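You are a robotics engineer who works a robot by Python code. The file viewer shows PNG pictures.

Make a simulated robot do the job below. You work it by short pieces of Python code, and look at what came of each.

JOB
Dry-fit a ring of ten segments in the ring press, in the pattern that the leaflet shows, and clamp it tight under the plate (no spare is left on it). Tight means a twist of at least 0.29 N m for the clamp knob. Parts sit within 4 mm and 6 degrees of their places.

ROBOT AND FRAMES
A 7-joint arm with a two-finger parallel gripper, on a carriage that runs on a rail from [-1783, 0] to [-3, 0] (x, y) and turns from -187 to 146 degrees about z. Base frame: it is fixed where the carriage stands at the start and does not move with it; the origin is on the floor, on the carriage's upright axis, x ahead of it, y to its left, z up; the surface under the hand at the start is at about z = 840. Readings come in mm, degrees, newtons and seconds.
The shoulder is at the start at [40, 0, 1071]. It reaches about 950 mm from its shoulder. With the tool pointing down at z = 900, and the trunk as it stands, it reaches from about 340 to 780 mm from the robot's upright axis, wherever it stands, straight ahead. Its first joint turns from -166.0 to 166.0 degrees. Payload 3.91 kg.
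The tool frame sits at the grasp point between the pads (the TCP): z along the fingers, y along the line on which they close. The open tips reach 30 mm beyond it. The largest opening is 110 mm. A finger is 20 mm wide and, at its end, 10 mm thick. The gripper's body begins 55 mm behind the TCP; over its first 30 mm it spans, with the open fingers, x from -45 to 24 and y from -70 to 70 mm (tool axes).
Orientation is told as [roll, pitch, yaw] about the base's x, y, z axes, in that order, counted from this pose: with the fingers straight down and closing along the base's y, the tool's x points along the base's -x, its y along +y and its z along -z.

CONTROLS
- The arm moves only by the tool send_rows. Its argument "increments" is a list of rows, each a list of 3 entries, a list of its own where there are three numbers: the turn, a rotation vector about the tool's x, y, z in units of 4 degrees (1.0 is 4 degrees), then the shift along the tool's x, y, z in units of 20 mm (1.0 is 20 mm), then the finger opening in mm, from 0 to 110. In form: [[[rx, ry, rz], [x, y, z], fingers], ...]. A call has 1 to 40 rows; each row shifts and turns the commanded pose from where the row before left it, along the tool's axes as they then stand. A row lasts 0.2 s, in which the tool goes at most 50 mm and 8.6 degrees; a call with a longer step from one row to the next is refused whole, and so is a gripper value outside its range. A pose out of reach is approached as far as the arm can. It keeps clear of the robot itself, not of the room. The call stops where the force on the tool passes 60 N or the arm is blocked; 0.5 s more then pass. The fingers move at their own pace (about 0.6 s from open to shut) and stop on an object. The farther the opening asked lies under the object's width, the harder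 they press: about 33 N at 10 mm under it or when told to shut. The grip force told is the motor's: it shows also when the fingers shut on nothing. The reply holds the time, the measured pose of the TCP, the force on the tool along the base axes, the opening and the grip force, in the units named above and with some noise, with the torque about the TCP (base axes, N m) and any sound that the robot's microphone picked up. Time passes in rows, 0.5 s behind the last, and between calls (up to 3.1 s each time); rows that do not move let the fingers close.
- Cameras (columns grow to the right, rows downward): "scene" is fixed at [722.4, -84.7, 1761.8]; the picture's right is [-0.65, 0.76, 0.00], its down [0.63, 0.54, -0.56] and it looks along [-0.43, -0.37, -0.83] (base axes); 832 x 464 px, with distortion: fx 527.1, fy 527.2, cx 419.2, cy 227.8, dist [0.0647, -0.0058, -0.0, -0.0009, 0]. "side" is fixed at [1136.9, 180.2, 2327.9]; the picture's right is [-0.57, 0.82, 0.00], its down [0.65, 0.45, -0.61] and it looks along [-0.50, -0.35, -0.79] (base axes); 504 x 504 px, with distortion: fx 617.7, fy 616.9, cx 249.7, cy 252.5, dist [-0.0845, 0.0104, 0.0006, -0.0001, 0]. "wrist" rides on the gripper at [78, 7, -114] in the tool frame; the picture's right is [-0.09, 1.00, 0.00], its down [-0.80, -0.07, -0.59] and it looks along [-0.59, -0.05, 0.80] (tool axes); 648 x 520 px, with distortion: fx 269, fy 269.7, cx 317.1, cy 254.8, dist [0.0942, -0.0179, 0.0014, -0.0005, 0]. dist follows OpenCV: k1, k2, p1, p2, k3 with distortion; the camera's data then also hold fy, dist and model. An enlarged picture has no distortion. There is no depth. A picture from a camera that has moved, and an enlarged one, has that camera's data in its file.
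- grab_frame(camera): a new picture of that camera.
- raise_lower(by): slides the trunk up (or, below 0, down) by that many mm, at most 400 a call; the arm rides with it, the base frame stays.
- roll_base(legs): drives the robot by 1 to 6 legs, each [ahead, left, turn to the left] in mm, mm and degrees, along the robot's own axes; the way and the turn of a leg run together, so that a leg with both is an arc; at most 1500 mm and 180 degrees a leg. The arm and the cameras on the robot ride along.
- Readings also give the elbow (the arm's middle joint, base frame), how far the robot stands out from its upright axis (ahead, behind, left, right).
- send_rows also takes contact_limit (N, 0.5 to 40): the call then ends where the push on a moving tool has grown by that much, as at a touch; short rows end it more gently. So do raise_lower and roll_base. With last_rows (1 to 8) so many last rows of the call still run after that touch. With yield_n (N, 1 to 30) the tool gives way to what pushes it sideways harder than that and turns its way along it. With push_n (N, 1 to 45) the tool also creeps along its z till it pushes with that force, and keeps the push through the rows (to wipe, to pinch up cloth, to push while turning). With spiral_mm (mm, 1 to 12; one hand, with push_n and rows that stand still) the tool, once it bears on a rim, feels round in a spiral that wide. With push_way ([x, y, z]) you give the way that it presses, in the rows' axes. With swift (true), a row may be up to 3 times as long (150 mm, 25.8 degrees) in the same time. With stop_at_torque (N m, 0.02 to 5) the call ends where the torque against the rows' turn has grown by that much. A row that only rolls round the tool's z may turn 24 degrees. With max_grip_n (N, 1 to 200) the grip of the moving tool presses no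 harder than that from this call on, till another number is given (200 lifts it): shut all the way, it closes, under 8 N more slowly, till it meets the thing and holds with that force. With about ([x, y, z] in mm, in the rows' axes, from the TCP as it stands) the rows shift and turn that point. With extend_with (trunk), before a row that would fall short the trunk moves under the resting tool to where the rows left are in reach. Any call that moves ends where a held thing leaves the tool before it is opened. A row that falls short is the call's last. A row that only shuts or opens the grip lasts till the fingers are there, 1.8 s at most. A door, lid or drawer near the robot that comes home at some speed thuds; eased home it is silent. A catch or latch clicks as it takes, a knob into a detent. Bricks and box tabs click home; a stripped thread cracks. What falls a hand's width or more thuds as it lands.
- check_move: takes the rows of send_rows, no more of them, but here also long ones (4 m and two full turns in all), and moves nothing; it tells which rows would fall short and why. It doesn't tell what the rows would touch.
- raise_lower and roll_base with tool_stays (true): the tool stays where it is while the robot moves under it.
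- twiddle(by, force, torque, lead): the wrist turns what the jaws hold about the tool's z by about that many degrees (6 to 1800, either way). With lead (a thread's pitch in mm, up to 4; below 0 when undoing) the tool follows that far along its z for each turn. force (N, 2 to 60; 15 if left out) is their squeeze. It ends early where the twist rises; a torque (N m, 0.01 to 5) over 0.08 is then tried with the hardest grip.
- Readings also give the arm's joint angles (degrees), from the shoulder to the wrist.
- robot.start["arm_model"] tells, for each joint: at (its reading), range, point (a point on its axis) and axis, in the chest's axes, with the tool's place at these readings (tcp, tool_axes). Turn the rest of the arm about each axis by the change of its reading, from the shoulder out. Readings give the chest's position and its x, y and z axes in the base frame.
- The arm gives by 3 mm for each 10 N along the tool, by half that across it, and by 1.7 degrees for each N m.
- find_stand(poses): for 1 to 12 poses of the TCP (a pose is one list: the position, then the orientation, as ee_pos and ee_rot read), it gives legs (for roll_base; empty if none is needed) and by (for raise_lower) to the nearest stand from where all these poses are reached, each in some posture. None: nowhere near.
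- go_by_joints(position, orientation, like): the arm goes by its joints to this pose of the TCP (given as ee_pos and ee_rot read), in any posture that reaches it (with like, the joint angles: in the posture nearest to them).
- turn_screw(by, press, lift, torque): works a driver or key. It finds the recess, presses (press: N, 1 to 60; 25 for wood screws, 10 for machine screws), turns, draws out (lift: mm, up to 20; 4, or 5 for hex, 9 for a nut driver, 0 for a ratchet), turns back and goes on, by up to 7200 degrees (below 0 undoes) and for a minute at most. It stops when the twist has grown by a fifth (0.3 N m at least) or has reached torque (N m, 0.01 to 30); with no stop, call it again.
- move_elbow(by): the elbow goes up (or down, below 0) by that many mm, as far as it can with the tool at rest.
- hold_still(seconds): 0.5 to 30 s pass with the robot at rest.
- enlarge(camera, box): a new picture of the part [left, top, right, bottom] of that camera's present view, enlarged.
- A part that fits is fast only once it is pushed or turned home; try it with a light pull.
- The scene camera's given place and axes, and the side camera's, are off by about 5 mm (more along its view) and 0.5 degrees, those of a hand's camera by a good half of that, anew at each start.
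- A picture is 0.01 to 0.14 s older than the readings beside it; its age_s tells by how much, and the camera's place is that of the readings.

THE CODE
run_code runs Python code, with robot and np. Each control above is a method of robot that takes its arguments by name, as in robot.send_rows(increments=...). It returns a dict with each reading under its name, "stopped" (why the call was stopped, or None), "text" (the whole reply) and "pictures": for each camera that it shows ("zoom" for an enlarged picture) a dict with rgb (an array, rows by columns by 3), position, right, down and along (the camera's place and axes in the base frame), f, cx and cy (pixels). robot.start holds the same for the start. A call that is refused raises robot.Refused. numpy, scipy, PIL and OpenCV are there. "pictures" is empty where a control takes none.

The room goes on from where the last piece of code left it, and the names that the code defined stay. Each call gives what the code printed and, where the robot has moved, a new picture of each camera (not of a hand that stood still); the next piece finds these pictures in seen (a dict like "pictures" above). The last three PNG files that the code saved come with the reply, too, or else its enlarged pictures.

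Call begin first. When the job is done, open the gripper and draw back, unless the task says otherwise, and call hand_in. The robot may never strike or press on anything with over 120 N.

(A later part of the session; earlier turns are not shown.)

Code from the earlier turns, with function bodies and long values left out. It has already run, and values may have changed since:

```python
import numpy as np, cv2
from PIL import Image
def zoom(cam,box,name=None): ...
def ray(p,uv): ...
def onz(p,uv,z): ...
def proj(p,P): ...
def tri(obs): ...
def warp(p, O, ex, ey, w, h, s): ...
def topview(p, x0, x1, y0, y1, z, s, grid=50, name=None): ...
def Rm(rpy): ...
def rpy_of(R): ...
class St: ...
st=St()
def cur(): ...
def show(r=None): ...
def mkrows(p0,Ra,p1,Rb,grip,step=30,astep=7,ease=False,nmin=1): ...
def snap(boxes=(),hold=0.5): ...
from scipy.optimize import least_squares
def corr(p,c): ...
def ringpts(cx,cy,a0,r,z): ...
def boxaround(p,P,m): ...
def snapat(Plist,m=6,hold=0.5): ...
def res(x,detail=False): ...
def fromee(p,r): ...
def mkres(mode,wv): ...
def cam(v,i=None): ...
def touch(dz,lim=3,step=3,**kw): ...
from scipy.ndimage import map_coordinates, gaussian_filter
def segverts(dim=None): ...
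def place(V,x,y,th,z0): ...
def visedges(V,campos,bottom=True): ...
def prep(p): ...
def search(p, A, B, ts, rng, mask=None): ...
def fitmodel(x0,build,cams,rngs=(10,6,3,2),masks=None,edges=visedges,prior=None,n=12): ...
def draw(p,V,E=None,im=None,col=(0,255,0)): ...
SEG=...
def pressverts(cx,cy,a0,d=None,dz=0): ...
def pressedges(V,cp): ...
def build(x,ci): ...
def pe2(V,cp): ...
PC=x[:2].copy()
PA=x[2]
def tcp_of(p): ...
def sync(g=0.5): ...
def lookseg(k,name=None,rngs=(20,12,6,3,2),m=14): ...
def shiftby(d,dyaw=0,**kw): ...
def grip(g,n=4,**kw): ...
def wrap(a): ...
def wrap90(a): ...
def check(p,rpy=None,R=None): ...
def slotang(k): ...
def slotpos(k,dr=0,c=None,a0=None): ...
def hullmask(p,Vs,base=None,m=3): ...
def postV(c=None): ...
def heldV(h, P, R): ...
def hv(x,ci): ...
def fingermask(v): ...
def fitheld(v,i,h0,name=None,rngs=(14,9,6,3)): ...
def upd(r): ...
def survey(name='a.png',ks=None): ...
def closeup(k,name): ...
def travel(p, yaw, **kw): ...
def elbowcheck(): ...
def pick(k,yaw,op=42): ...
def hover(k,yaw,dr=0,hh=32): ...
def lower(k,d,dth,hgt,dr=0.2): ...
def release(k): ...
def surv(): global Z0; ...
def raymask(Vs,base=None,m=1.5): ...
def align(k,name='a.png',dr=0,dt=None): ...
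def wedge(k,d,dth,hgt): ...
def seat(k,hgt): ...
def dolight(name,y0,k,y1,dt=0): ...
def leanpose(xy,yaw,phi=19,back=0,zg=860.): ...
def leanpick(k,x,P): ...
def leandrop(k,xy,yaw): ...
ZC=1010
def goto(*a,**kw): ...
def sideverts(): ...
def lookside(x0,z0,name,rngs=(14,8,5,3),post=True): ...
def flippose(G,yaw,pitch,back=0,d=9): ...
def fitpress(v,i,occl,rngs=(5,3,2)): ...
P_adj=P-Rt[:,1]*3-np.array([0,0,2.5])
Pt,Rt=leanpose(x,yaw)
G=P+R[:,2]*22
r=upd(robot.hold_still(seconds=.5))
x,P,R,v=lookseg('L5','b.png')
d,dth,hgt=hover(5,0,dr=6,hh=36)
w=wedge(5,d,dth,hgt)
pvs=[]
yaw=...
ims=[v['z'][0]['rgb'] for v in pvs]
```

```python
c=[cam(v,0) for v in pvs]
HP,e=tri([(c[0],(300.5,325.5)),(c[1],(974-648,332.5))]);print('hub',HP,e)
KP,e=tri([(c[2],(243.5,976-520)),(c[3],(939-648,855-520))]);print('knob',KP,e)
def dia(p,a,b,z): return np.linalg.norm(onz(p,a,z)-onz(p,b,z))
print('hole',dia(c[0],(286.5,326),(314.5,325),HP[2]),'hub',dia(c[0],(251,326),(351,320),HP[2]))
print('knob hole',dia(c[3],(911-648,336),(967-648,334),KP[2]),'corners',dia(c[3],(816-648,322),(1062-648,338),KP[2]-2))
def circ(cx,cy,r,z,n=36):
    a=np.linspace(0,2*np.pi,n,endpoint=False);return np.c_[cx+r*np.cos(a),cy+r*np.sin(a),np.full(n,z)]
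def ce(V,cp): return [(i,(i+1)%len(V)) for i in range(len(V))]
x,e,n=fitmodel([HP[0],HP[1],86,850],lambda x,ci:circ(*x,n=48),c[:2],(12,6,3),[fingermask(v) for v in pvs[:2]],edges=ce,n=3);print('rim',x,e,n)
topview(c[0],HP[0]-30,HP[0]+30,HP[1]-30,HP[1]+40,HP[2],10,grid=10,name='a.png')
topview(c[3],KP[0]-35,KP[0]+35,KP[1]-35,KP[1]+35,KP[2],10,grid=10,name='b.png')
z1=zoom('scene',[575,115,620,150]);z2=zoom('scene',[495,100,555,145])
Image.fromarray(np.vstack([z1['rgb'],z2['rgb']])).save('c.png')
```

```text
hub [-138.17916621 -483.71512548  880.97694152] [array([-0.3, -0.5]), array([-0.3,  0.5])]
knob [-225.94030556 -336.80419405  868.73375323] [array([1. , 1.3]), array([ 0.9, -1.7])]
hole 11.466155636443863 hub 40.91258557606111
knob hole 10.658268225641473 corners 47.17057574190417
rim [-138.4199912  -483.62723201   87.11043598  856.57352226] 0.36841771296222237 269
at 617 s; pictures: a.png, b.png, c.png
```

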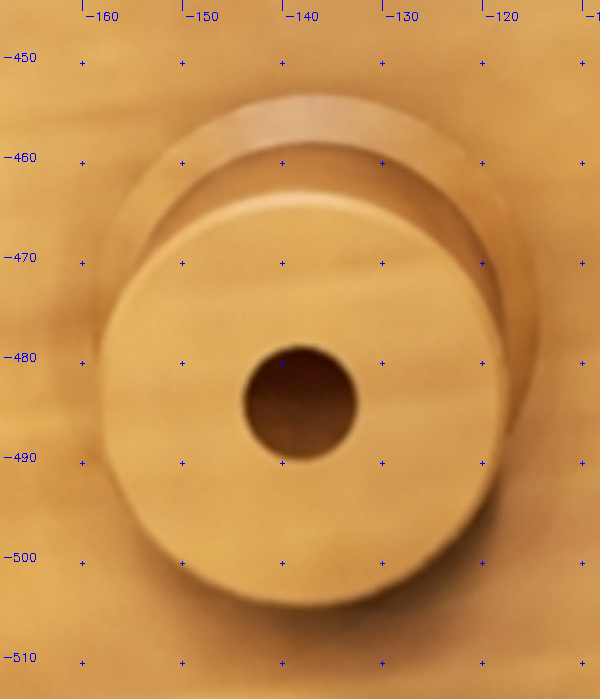

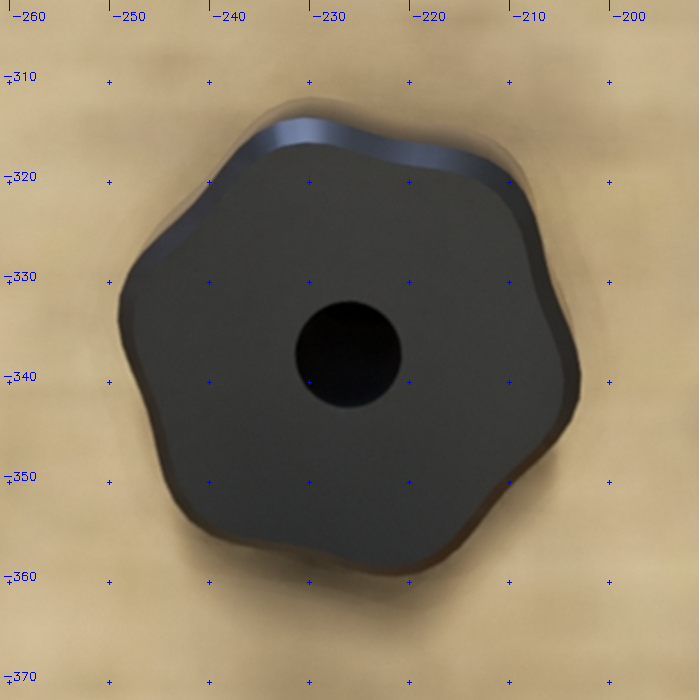

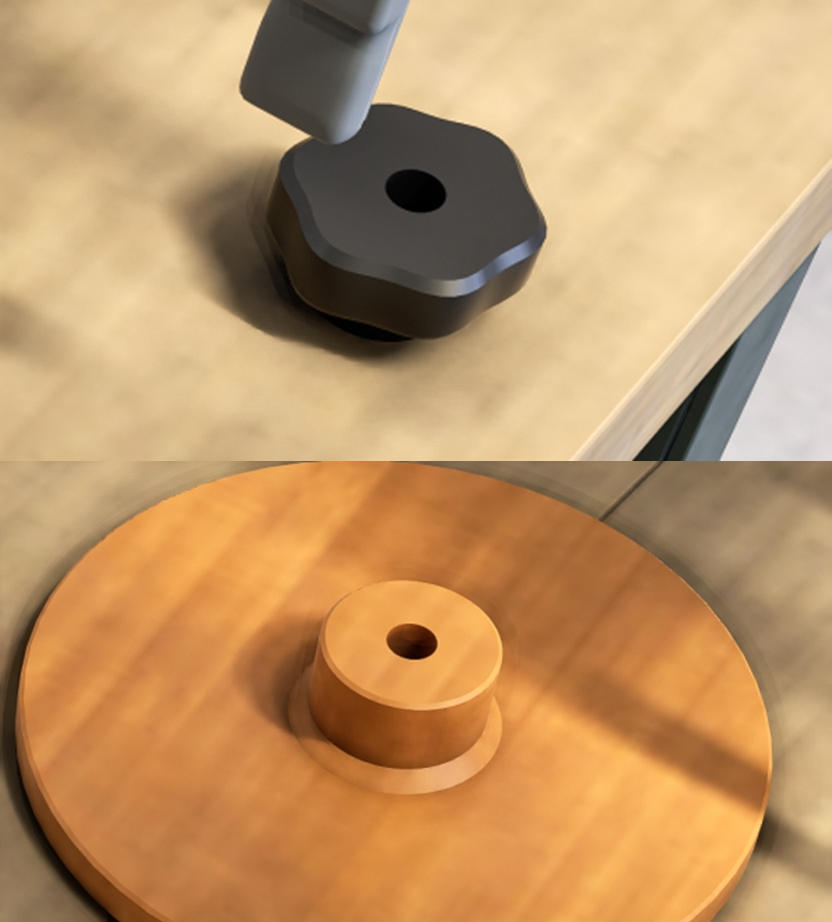

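```python
def findhole(v,i,c0,r,z,rngs=(25,12,6,3),name=None,freez=False):
    p=cam(v,i)
    x,e,n=fitmodel([c0[0],c0[1],r],lambda x,ci:circ(x[0],x[1],x[2],z,n=12)*1,[p],rngs,[fingermask(v)],edges=ce,n=3,prior=lambda x:[(x[2]-r)*3])
    P,R=tcp_of(p);rel=R.T@(np.r_[x[:2],z]-P)
    print('hole',np.round(x,2),round(e,2),n,'tcp',np.round(P,1),'rel',np.round(rel,2))
    if name: V=circ(*x,z,n=12);Image.fromarray(draw(p,V,ce(V,0))).save(name)
    return x,P,R,rel
def darkblob(p,uv0,thr=0.5,win=90):
    g=p['rgb'].astype(float).sum(2);g=gaussian_filter(g,1.0)
    u,v_=int(uv0[0]),int(uv0[1]);y0,x0=max(0,v_-win),max(0,u-win);sub=g[y0:v_+win,x0:u+win]
    lo=np.percentile(sub,2);hi=np.percentile(sub,60)
    m=(sub<lo+(hi-lo)*thr).astype(np.uint8)
    n,lab,stt,cen=cv2.connectedComponentsWithStats(m)
    k=1+np.argmin([np.hypot(cen[j][0]+x0-u,cen[j][1]+y0-v_)+(1e3 if stt[j,4]<150 else 0) for j in range(1,n)])
    cnt=max(cv2.findContours((lab==k).astype(np.uint8),cv2.RETR_EXTERNAL,cv2.CHAIN_APPROX_NONE)[0],key=len)[:,0]+[x0,y0]
    return cnt
def holeat(c0,z,name=None,thr=.6,box=28):
    v=snapat([circ(c0[0],c0[1],box,z)],m=3);p=cam(v,0)
    cnt=darkblob(p,proj(p,np.r_[c0[:2],z])[0],thr)
    X=np.array([onz(p,q,z) for q in cnt.astype(float)])
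    s=least_squares(lambda x:np.hypot(X[:,0]-x[0],X[:,1]-x[1])-x[2],[c0[0],c0[1],5],loss='soft_l1',f_scale=.2);x=s.x
    P,R=tcp_of(p);rel=R.T@(np.r_[x[:2],z]-P)
    print('hole',np.round(x,2),'res',round(np.std(s.fun),2),'tcp',np.round(P,1),'rel',np.round(rel,2),'rot',np.round(rpy_of(R),2))
    if name: V=circ(*x,z,n=24);Image.fromarray(draw(p,V,ce(V,0))).save(name)
    return x,P,R,rel
goto([-222,-345,980]);travel([HP[0],HP[1],970],-90,grip=58);sync()
goto([HP[0],HP[1],925],[0,0,-90],step=15)
x,P,R,rel=holeat(HP,881,'a.png',.75)
shiftby([x[0]-P[0],x[1]-P[1],0])
r=shiftby([0,0,891-P[2]],step=4,contact_limit=4);show();assert not r['stopped']
x,P,R,rel=holeat(x,881,'b.png',.75)
```

```text
hole [-138.42 -483.25    5.79] res 0.03 tcp [-137.5 -482.5  925.2] rel [-0.71 -0.93 44.17] rot [  0.05  -0.01 -90.23]
t 624.8 pos [-140.8, -483.1, 891.6] rot [0.1, 0.0, -90.2] F [0.9, 0.2, -0.1] T [-0.03, 0.03, 0.01] open 58.1 gf 0.1 J [105.8, 37.3, -6.3, 103.6, 6.1, 39.6, -25.1] stop None
hole [-138.66 -482.77    5.77] res 0.03 tcp [-140.4 -483.3  891. ] rel [ 0.56  1.76 10.  ] rot [  0.06   0.04 -90.23]
at 625 s; pictures: scene, wrist, side, a.png, b.png
```

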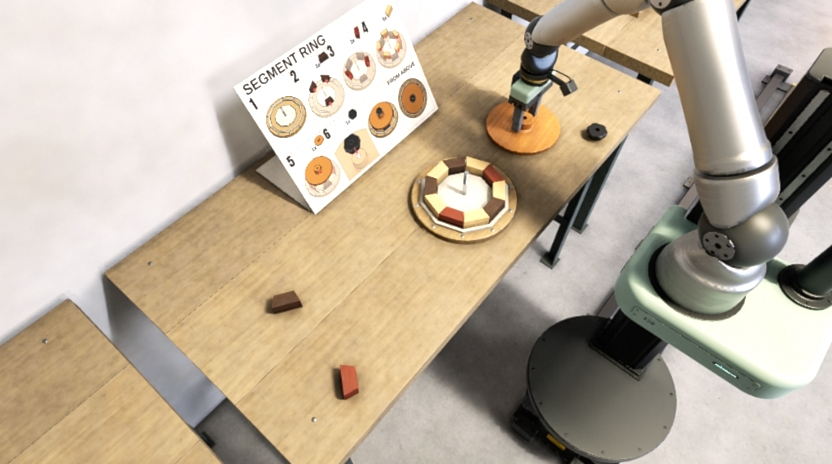

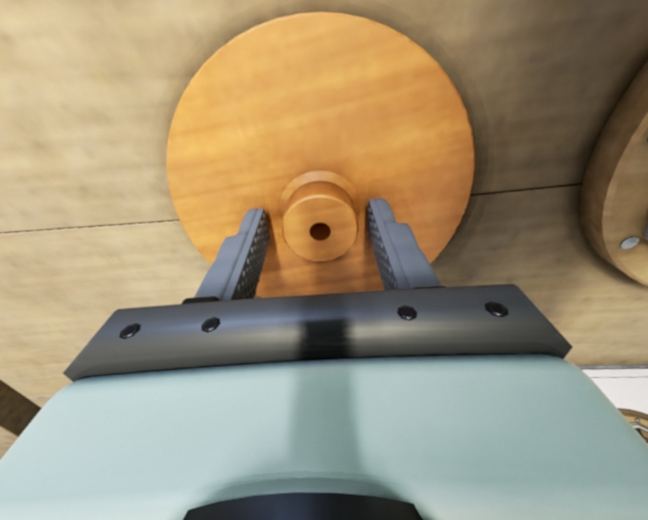

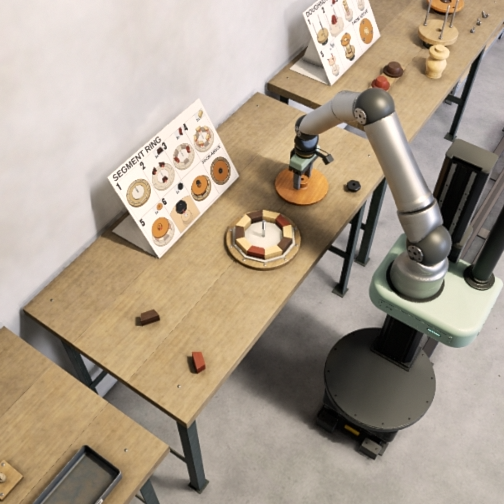

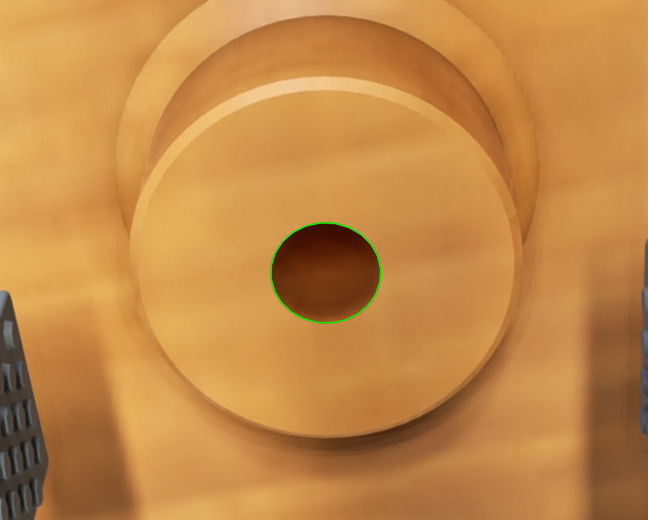

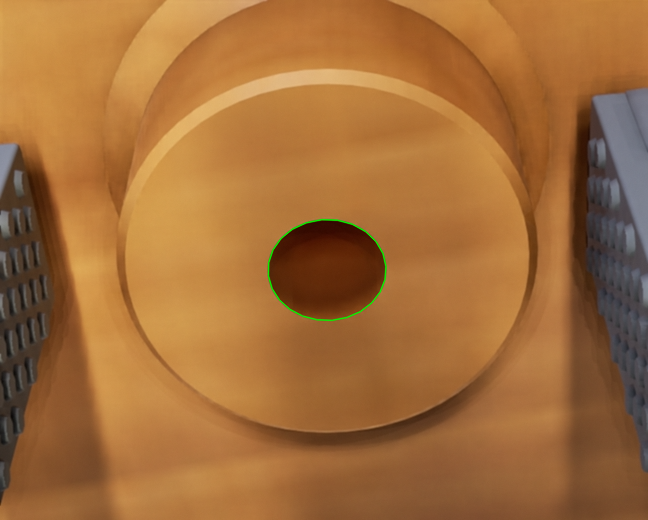

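```python
shiftby([x[0]-P[0],x[1]-P[1],0])
x,P,R,rel=holeat(x,881,None,.75)
grip(0,5);r=upd(robot.hold_still(seconds=.5));show();assert 37<r['opening']<42
x,P,R,rel=holeat(x,881,'a.png',.75);st.rel=rel;st.zl=P[2]
shiftby([0,0,10],step=3);goto([st.cp[0],st.cp[1],1015],step=18)
r=upd(robot.hold_still(seconds=1));show();print(r['mean force'])
Pn=np.array(r['ee_pos'])
x,P,R,rel=holeat(Pn,Pn[2]-st.rel[2],'b.png',.75)
zoom('side',[250,110,360,220],'c.png');
```

```text
hole [-138.63 -483.1     5.76] res 0.03 tcp [-138.6 -483.7  889.5] rel [ 0.55 -0.03  8.47] rot [  0.06   0.1  -90.18]
t 628.2 pos [-138.8, -483.9, 890.2] rot [0.1, 0.0, -90.3] F [-0.4, 0.1, -0.9] T [0.14, 0.08, -0.02] open 41.3 gf 32.6 J [105.6, 37.3, -6.3, 103.8, 6.1, 39.3, -24.9] stop None
hole [-138.57 -483.05    5.76] res 0.03 tcp [-138.7 -483.6  889.5] rel [0.54 0.14 8.47] rot [ -0.01   0.11 -90.25]
t 633.3 pos [-138.5, -483.3, 1014.3] rot [0.1, 0.0, -90.2] F [-0.1, 0.2, -1.6] T [-0.01, 0.01, 0.02] open 41.3 gf 32.3 J [103.7, 26.2, -8.6, 99.1, 4.6, 55.1, -23.8] stop None
[0.08, 0.15, -2.11]
hole [-138.02 -483.08    5.75] res 0.03 tcp [-138.1 -483.6 1014.4] rel [0.47 0.12 8.6 ] rot [  0.08   0.05 -90.24]
at 634 s; pictures: scene, wrist, side, a.png, b.png, c.png
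```

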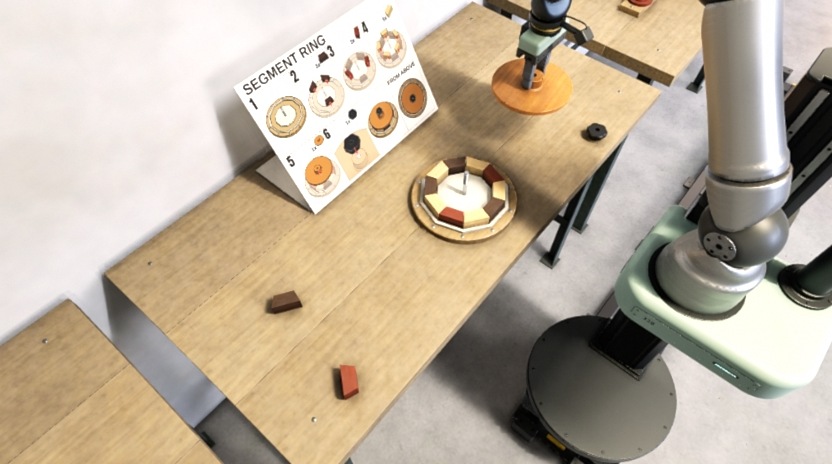

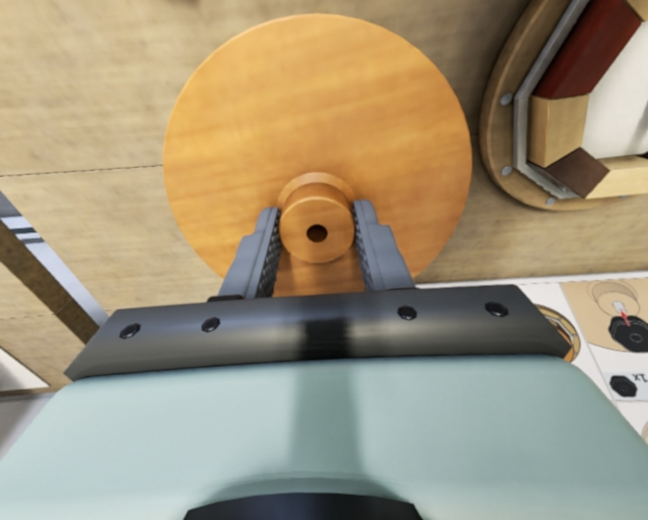

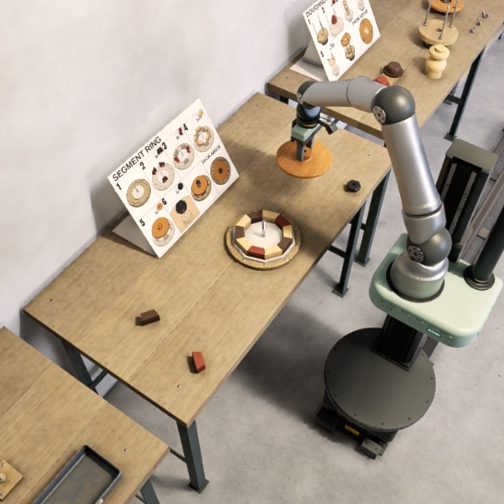

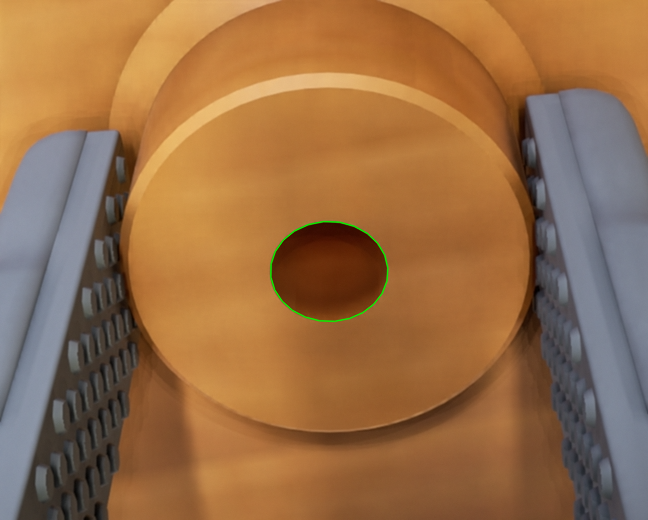

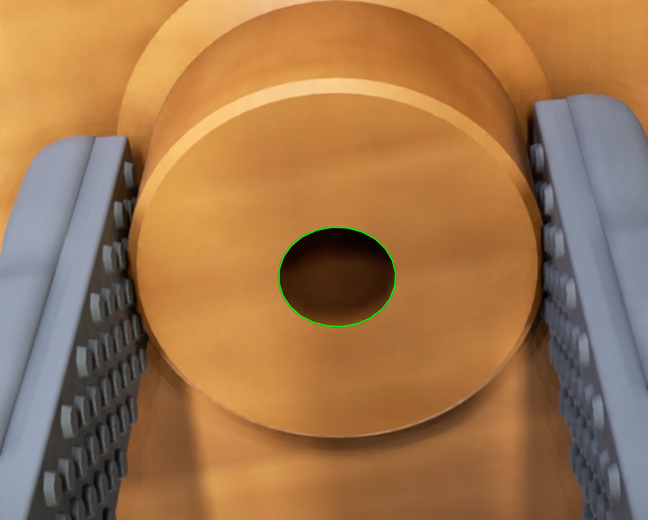

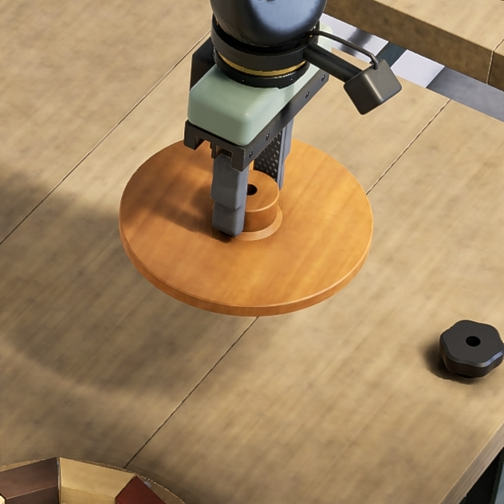

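```python
offp=(Rm([0,0,-90])@np.r_[st.rel[:2],0])[:2]
goto([PC[0]-offp[0],PC[1]-offp[1],1015],[0,0,-90],step=25);sync();elbowcheck()
goto([PC[0]-offp[0],PC[1]-offp[1],995],[0,0,-90],step=8);show()
v=snap([[180,0,460,200]]);p=cam(v,0);P,R=tcp_of(p);print(P,rpy_of(R))
im=p['rgb'].copy()
for q in proj(p,ringpts(PC[0],PC[1],PA,104.8,862.3)): cv2.drawMarker(im,(int(round(q[0])),int(round(q[1]))),(255,0,0),cv2.MARKER_CROSS,7,1)
Image.fromarray(im).resize((1296,1040),Image.LANCZOS).save('a.png')
```

```text
t 638.1 pos [126.3, -458.1, 993.0] rot [0.1, 0.0, -90.2] F [0.2, -1.5, -1.6] T [0.02, 0.0, -0.02] open 41.3 gf 33.5 J [78.6, 21.3, -1.2, 110.6, 0.7, 48.2, 10.2] stop None
[ 126.53994294 -457.83297365  993.36787391] [  0.05239358   0.06723113 -90.21600889]
at 639 s; pictures: scene, wrist, side, a.png
```

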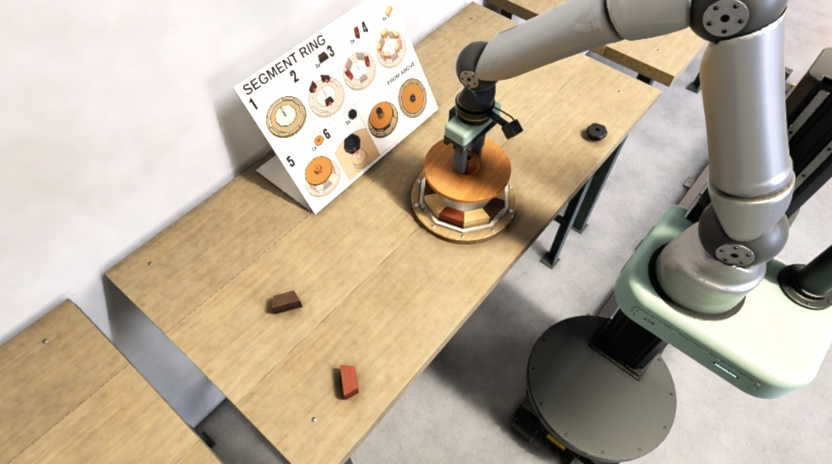

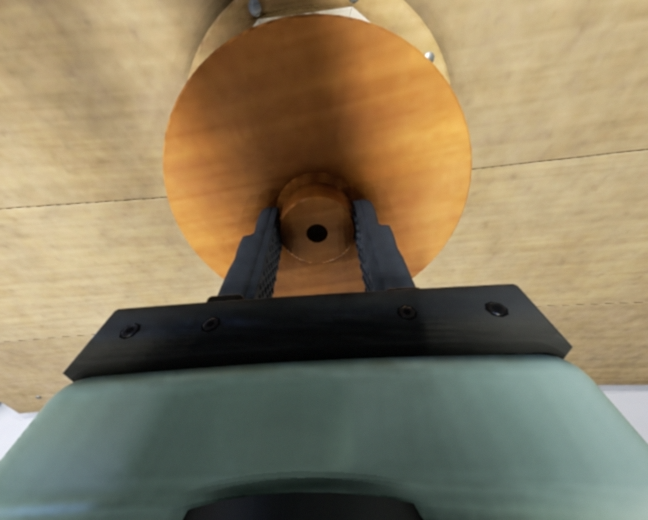

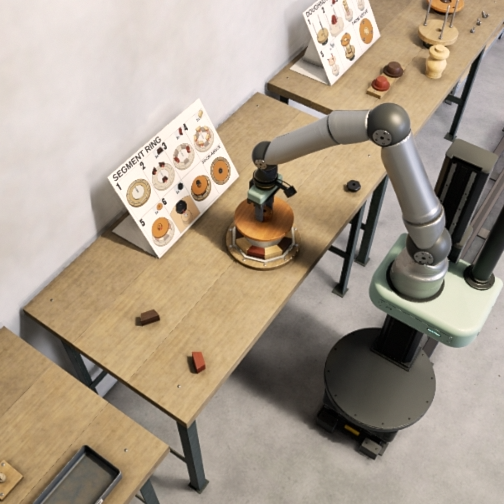

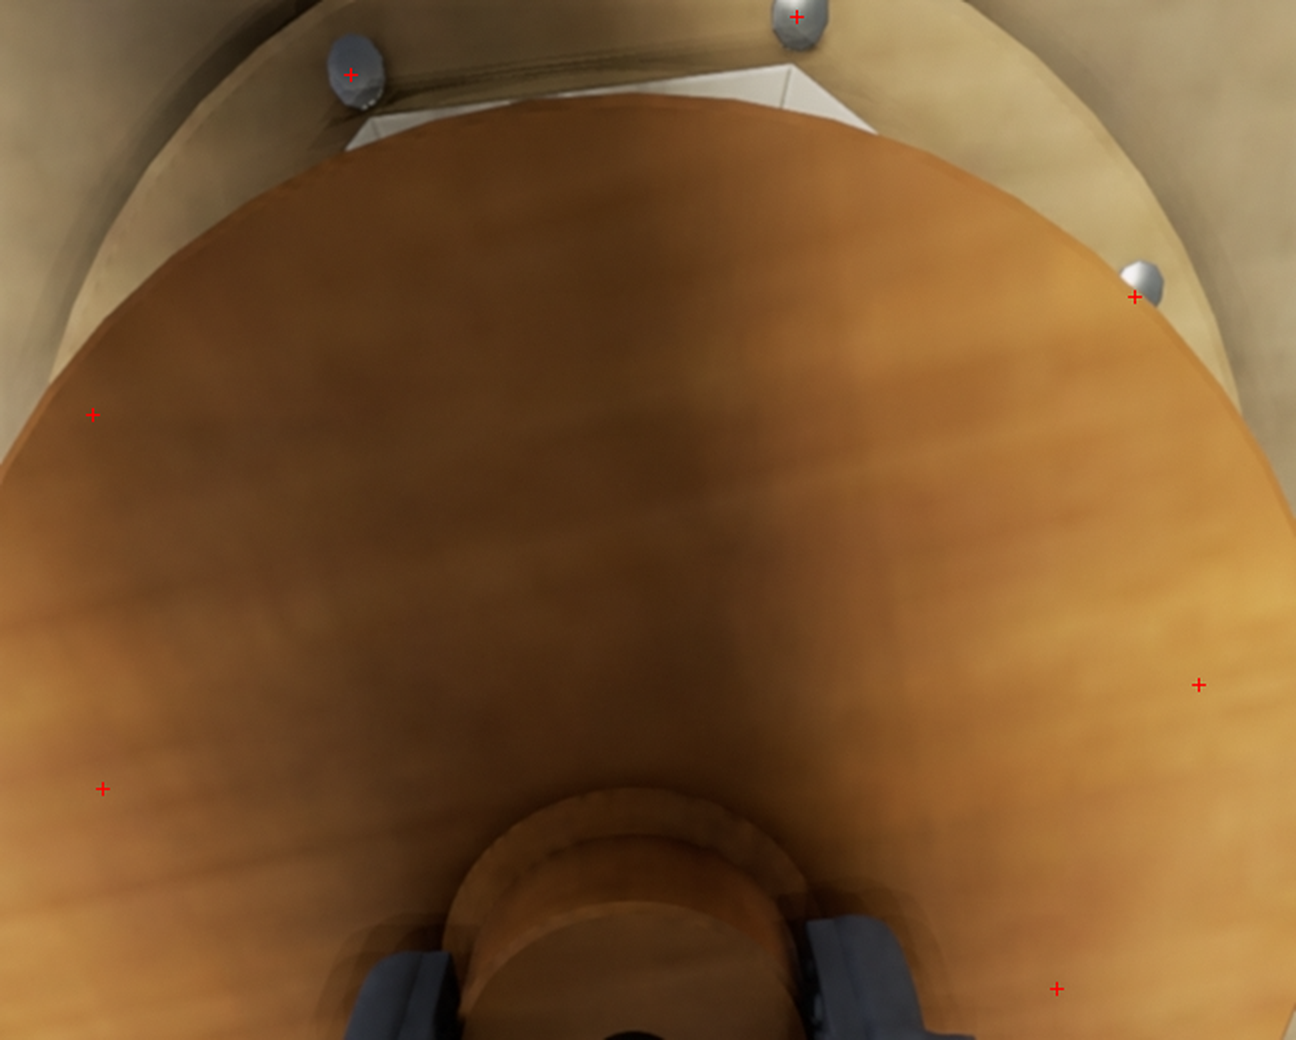

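```python
r=goto(st.cp+[0.6,-0.6,-3],step=1,ease=False,contact_limit=4)
r=touch(14,4,0.8);show()
zoom('scene',[410,130,520,245],'a.png');
```

```text
STOPPED stopped in row 12: the force on the tool changed by as much as was asked; the commanded po
t 642.9 pos [127.0, -460.7, 983.4] rot [0.1, 0.0, -90.2] F [0.3, 0.5, -2.5] T [0.01, -0.02, -0.03] open 41.3 gf 33.4 J [78.5, 22.3, -1.3, 111.0, 0.8, 46.8, 10.1] stop stopped in row 12: the force on the tool changed by as much as was asked; the commanded pose now lies on the row's line, as far along as the tool got
at 643 s; pictures: scene, wrist, side, a.png
```

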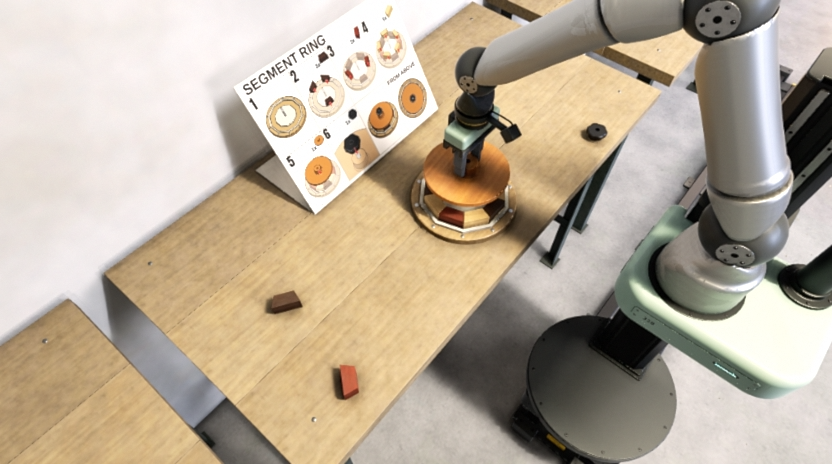

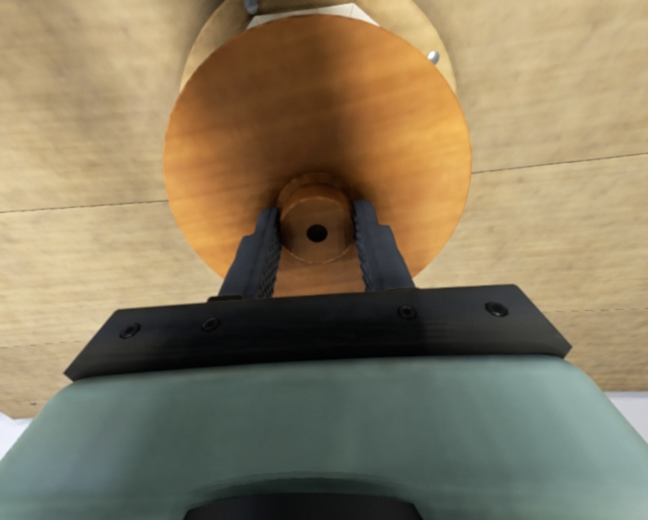

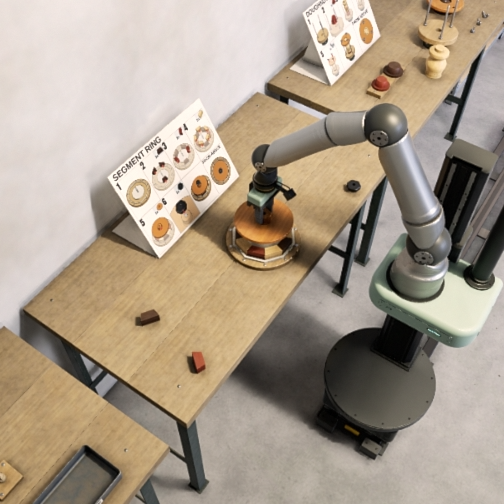

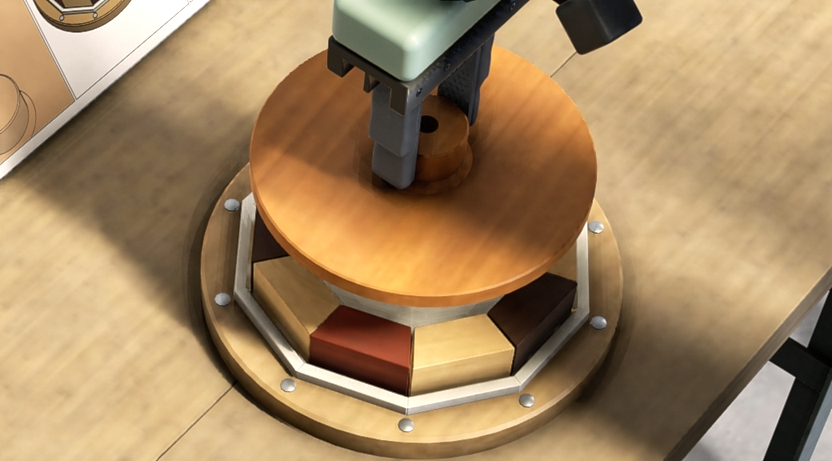

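```python
def platealign(name='a.png'):
    v=snap([[180,0,460,200]]);p=cam(v,0);P,R=tcp_of(p)
    hole=P+R@st.rel
    disc=np.r_[circ(hole[0],hole[1],88,hole[2]-24),circ(hole[0],hole[1],88,hole[2]-40)]
    def edges(V,cp): return [(10+i,10+(i+1)%10) for i in range(10)]
    x,e,n=fitmodel(PC,lambda x,ci:pressverts(x[0],x[1],PA),[p],(6,4,2),[raymask([disc],fingermask(v),0.5)],edges=edges,n=40,prior=lambda x:(x-PC)/3)
    print('tcp',np.round(P,1),'press',np.round(x,2),round(e,2),n,'need',np.round(x-hole[:2],2),'F',st.r['mean force'])
    im=p['rgb'].copy()
    for q in proj(p,np.r_[ringpts(x[0],x[1],PA,104.8,862.3),pressverts(x[0],x[1],PA)[10:20]]): cv2.drawMarker(im,(int(round(q[0])),int(round(q[1]))),(255,0,0),cv2.MARKER_CROSS,7,1)
    Image.fromarray(im[:260]).resize((1296,520),Image.LANCZOS).save(name)
    return x-hole[:2]
d=platealign()
```

```text
tcp [ 126.3 -459.5  983.2] press [ 126.71 -459.11] 0.01 7 need [ 0.24 -0.12] F [-0.03, -0.24, -2.18]
at 643 s; pictures: scene, wrist, side, a.png
```

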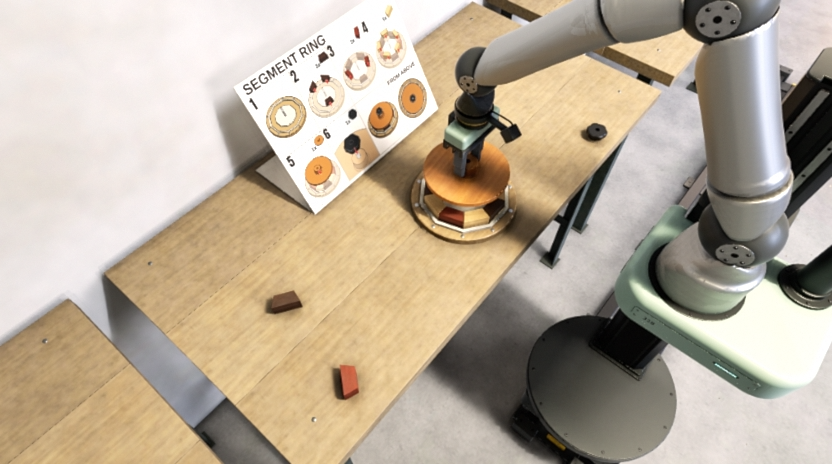

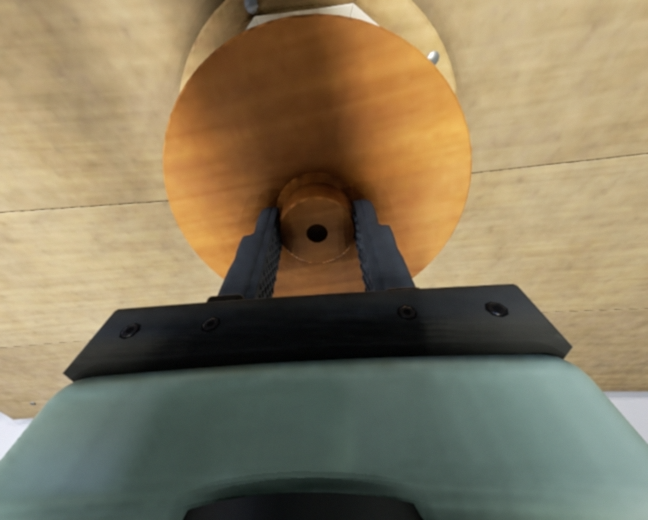

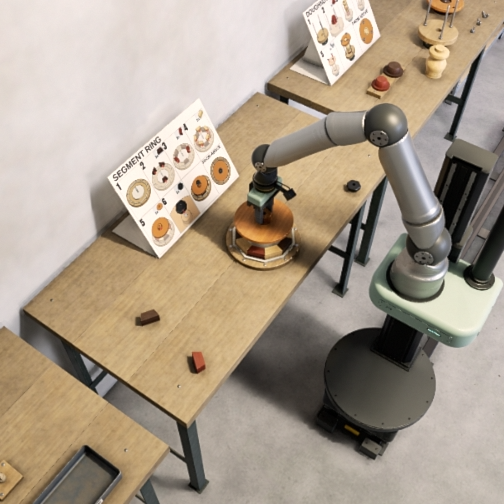

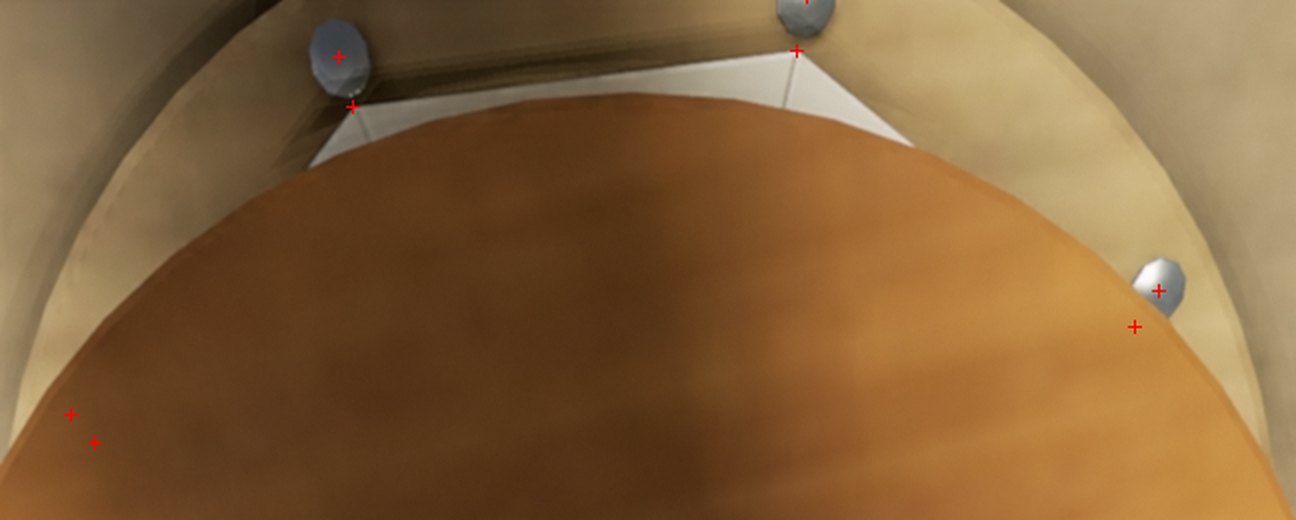

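```python
r=goto(st.cp+[0,0,-2.0],step=.4,ease=False,tail=5,contact_limit=12);show();print(r.get('mean force'))
r=upd(robot.hold_still(seconds=1.5));show();print(r['mean force'])
```

```text
t 645.6 pos [126.3, -458.4, 980.7] rot [-0.1, 0.2, -90.1] F [1.9, 2.5, -1.1] T [0.13, -0.06, 0.01] open 41.3 gf 32.8 J [78.4, 22.5, -1.3, 111.0, 0.7, 46.7, 10.2] stop None
[1.61, 2.5, -1.16]
t 647.1 pos [126.2, -458.4, 980.7] rot [-0.1, 0.2, -90.1] F [1.9, 1.6, -1.0] T [0.06, -0.06, 0.01] open 41.3 gf 32.7 J [78.4, 22.5, -1.3, 111.0, 0.7, 46.7, 10.2] stop None
[1.79, 2.34, -1.22]
at 647 s; pictures: scene, wrist, side
```

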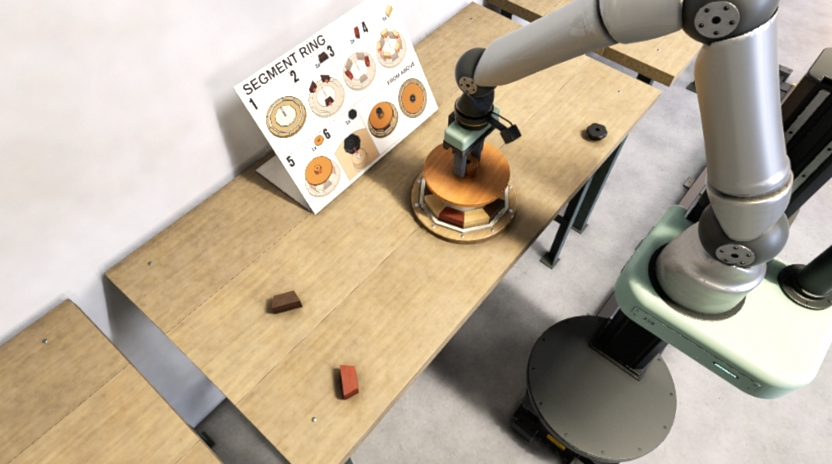

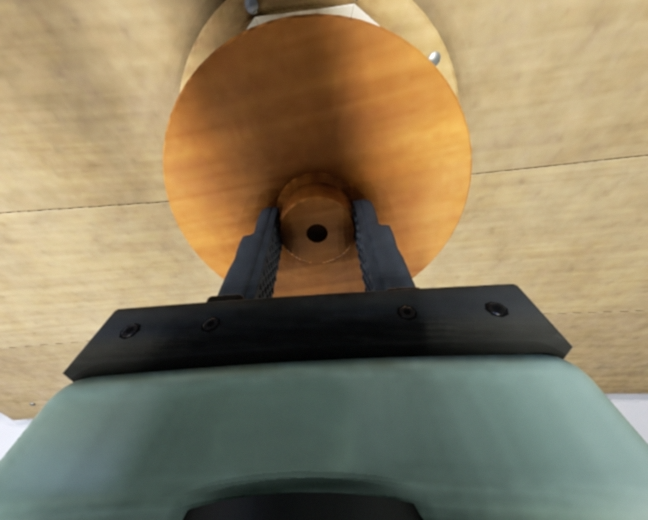

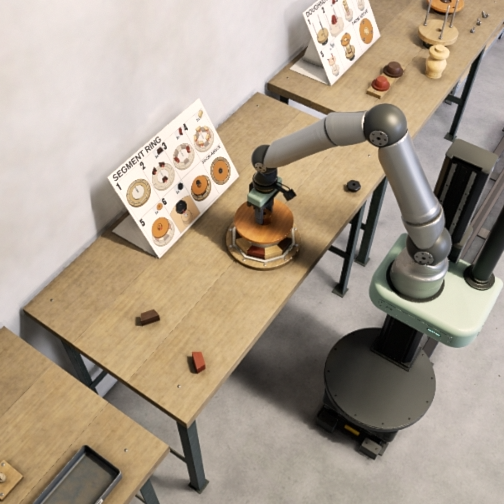

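```python
r=goto(st.cp+[0.6,0.9,-4],step=.8,ease=False,tail=4,contact_limit=8);show();print(r.get('mean force'))
for i in range(4):
    dz=min(13,st.cp[2]-939)
    if dz<1: break
    F=np.array(r.get('mean force',[0,0,0]))
    r=goto(st.cp+[F[0]*.15,F[1]*.15,-dz],step=1.6,ease=False,tail=4,contact_limit=8);show();print(r.get('mean force'))
    if r['stopped']: break
if not r['stopped']:
    r=touch(8,6,0.6);show()
    r=upd(robot.hold_still(seconds=1));print(r['mean force'])
zoom('scene',[410,130,520,245],'a.png');zoom('wrist',[240,150,400,290],'b.png');
```

```text
t 649.3 pos [124.4, -459.0, 976.4] rot [-0.1, 0.1, -90.1] F [2.3, 2.1, -1.9] T [0.12, -0.05, 0.01] open 41.3 gf 33.1 J [78.3, 23.0, -1.4, 111.2, 0.7, 46.0, 10.2] stop None
[1.07, 2.1, -1.57]
t 652.1 pos [128.1, -459.7, 964.9] rot [-0.2, -0.1, -90.2] F [0.2, 0.2, -2.7] T [-0.01, 0.01, -0.02] open 41.3 gf 33.2 J [78.0, 24.1, -1.6, 111.8, 0.6, 44.1, 10.5] stop None
[-0.46, 0.96, -2.0]
t 654.9 pos [126.5, -459.4, 951.8] rot [-0.2, -0.1, -90.2] F [0.0, 0.2, -2.5] T [-0.01, 0.0, -0.03] open 41.3 gf 32.9 J [78.0, 25.4, -1.6, 112.4, 0.7, 42.2, 10.4] stop None
[-0.11, 0.15, -2.23]
t 657.5 pos [126.3, -458.3, 938.7] rot [-0.2, -0.1, -90.2] F [0.2, 0.1, -1.0] T [0.0, -0.03, -0.02] open 41.3 gf 33.5 J [77.9, 26.5, -1.7, 112.9, 0.8, 40.6, 10.2] stop None
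[0.22, -0.23, -1.75]
STOPPED stopped in row 12: the force on the tool changed by as much as was asked; the commanded po
t 660.4 pos [125.5, -459.1, 935.9] rot [-0.2, -0.1, -90.2] F [-0.3, -0.3, -1.7] T [0.02, -0.03, 0.02] open 41.3 gf 33.3 J [77.9, 27.0, -1.7, 112.9, 1.0, 40.1, 10.1] stop stopped in row 12: the force on the tool changed by as much as was asked; the commanded pose now lies on the row's line, as far along as the tool got
[0.34, 0.22, -2.1]
at 661 s; pictures: scene, wrist, side, a.png, b.png
```

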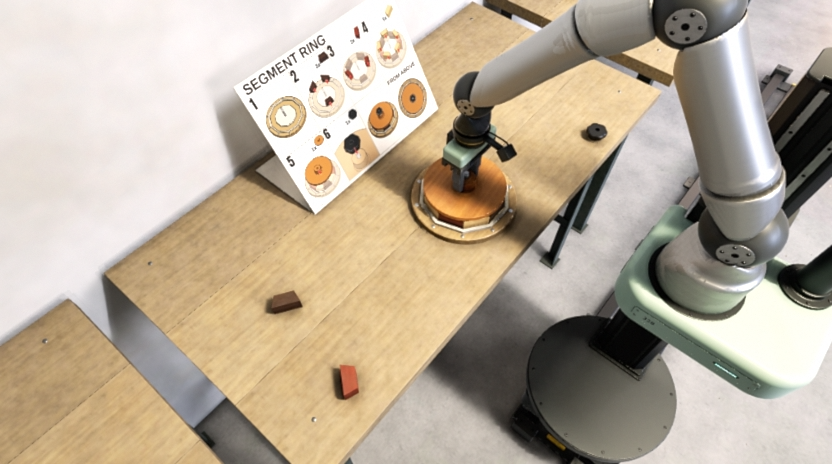

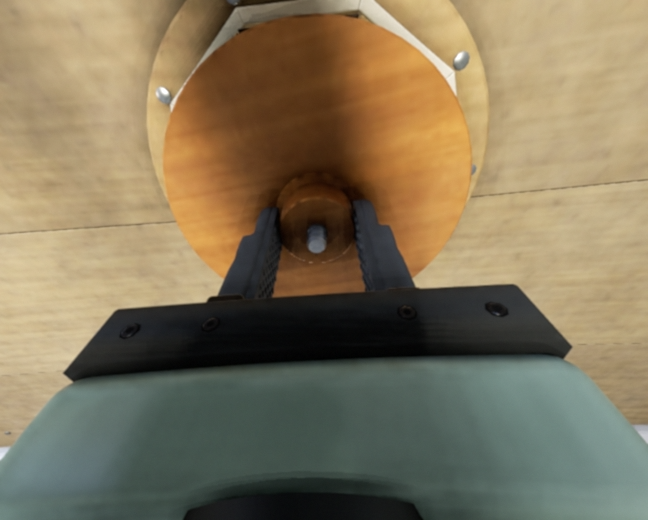

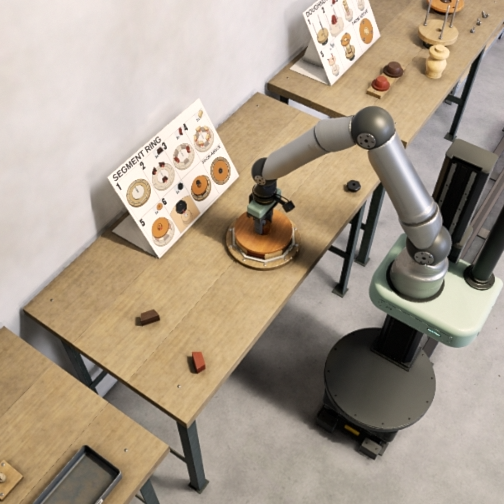

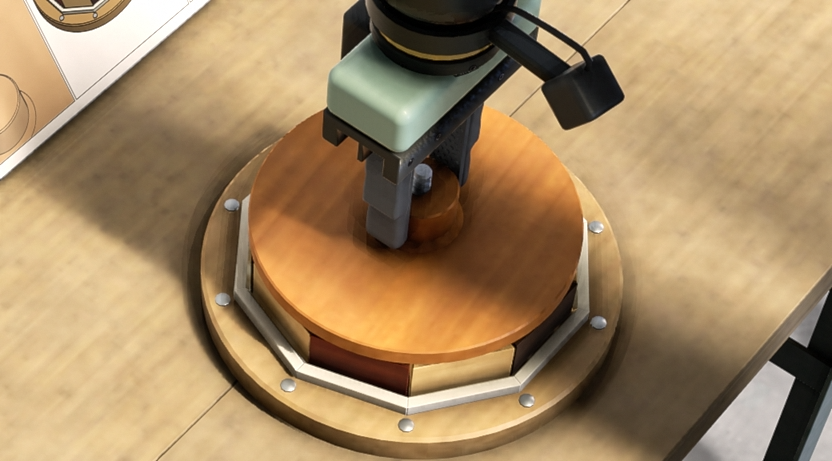

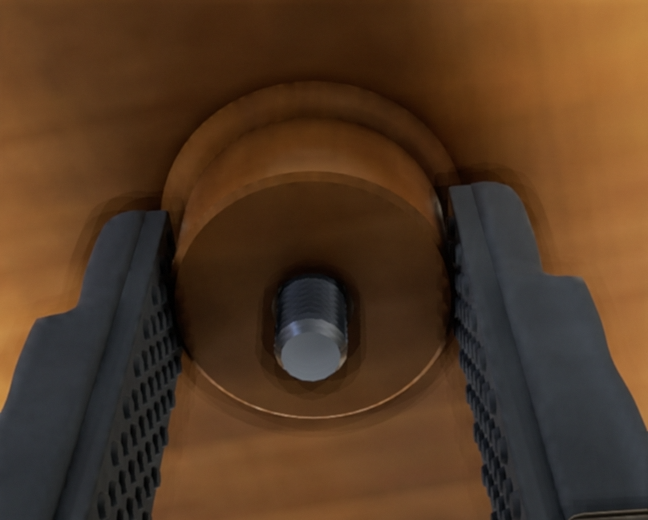

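```python
grip(58,4);shiftby([0,0,25],step=6);goto([st.cp[0],st.cp[1]+25,975],step=15)
v=snapat([circ(PC[0],PC[1],12,925),circ(PC[0],PC[1],12,938)][:1],m=8)
Image.fromarray(v['z'][0]['rgb']).save('a.png');vpost=v
goto([st.cp[0],st.cp[1],ZC]);st.yaw=-90
travel([KP[0],KP[1],990],-68,grip=60);sync();elbowcheck()
goto([KP[0],KP[1],915],[0,0,-68],step=15)
x,P,R,rel=holeat(KP,868.7,'b.png',.5)
zoom('scene',[450,155,480,200],'c.png');
```

```text
hole [-225.84 -336.73    5.25] res 0.03 tcp [-226.2 -336.5  916.2] rel [-0.39  0.39 47.52] rot [ -0.19   0.07 -68.12]
at 673 s; pictures: scene, wrist, side, a.png, b.png, c.png
```

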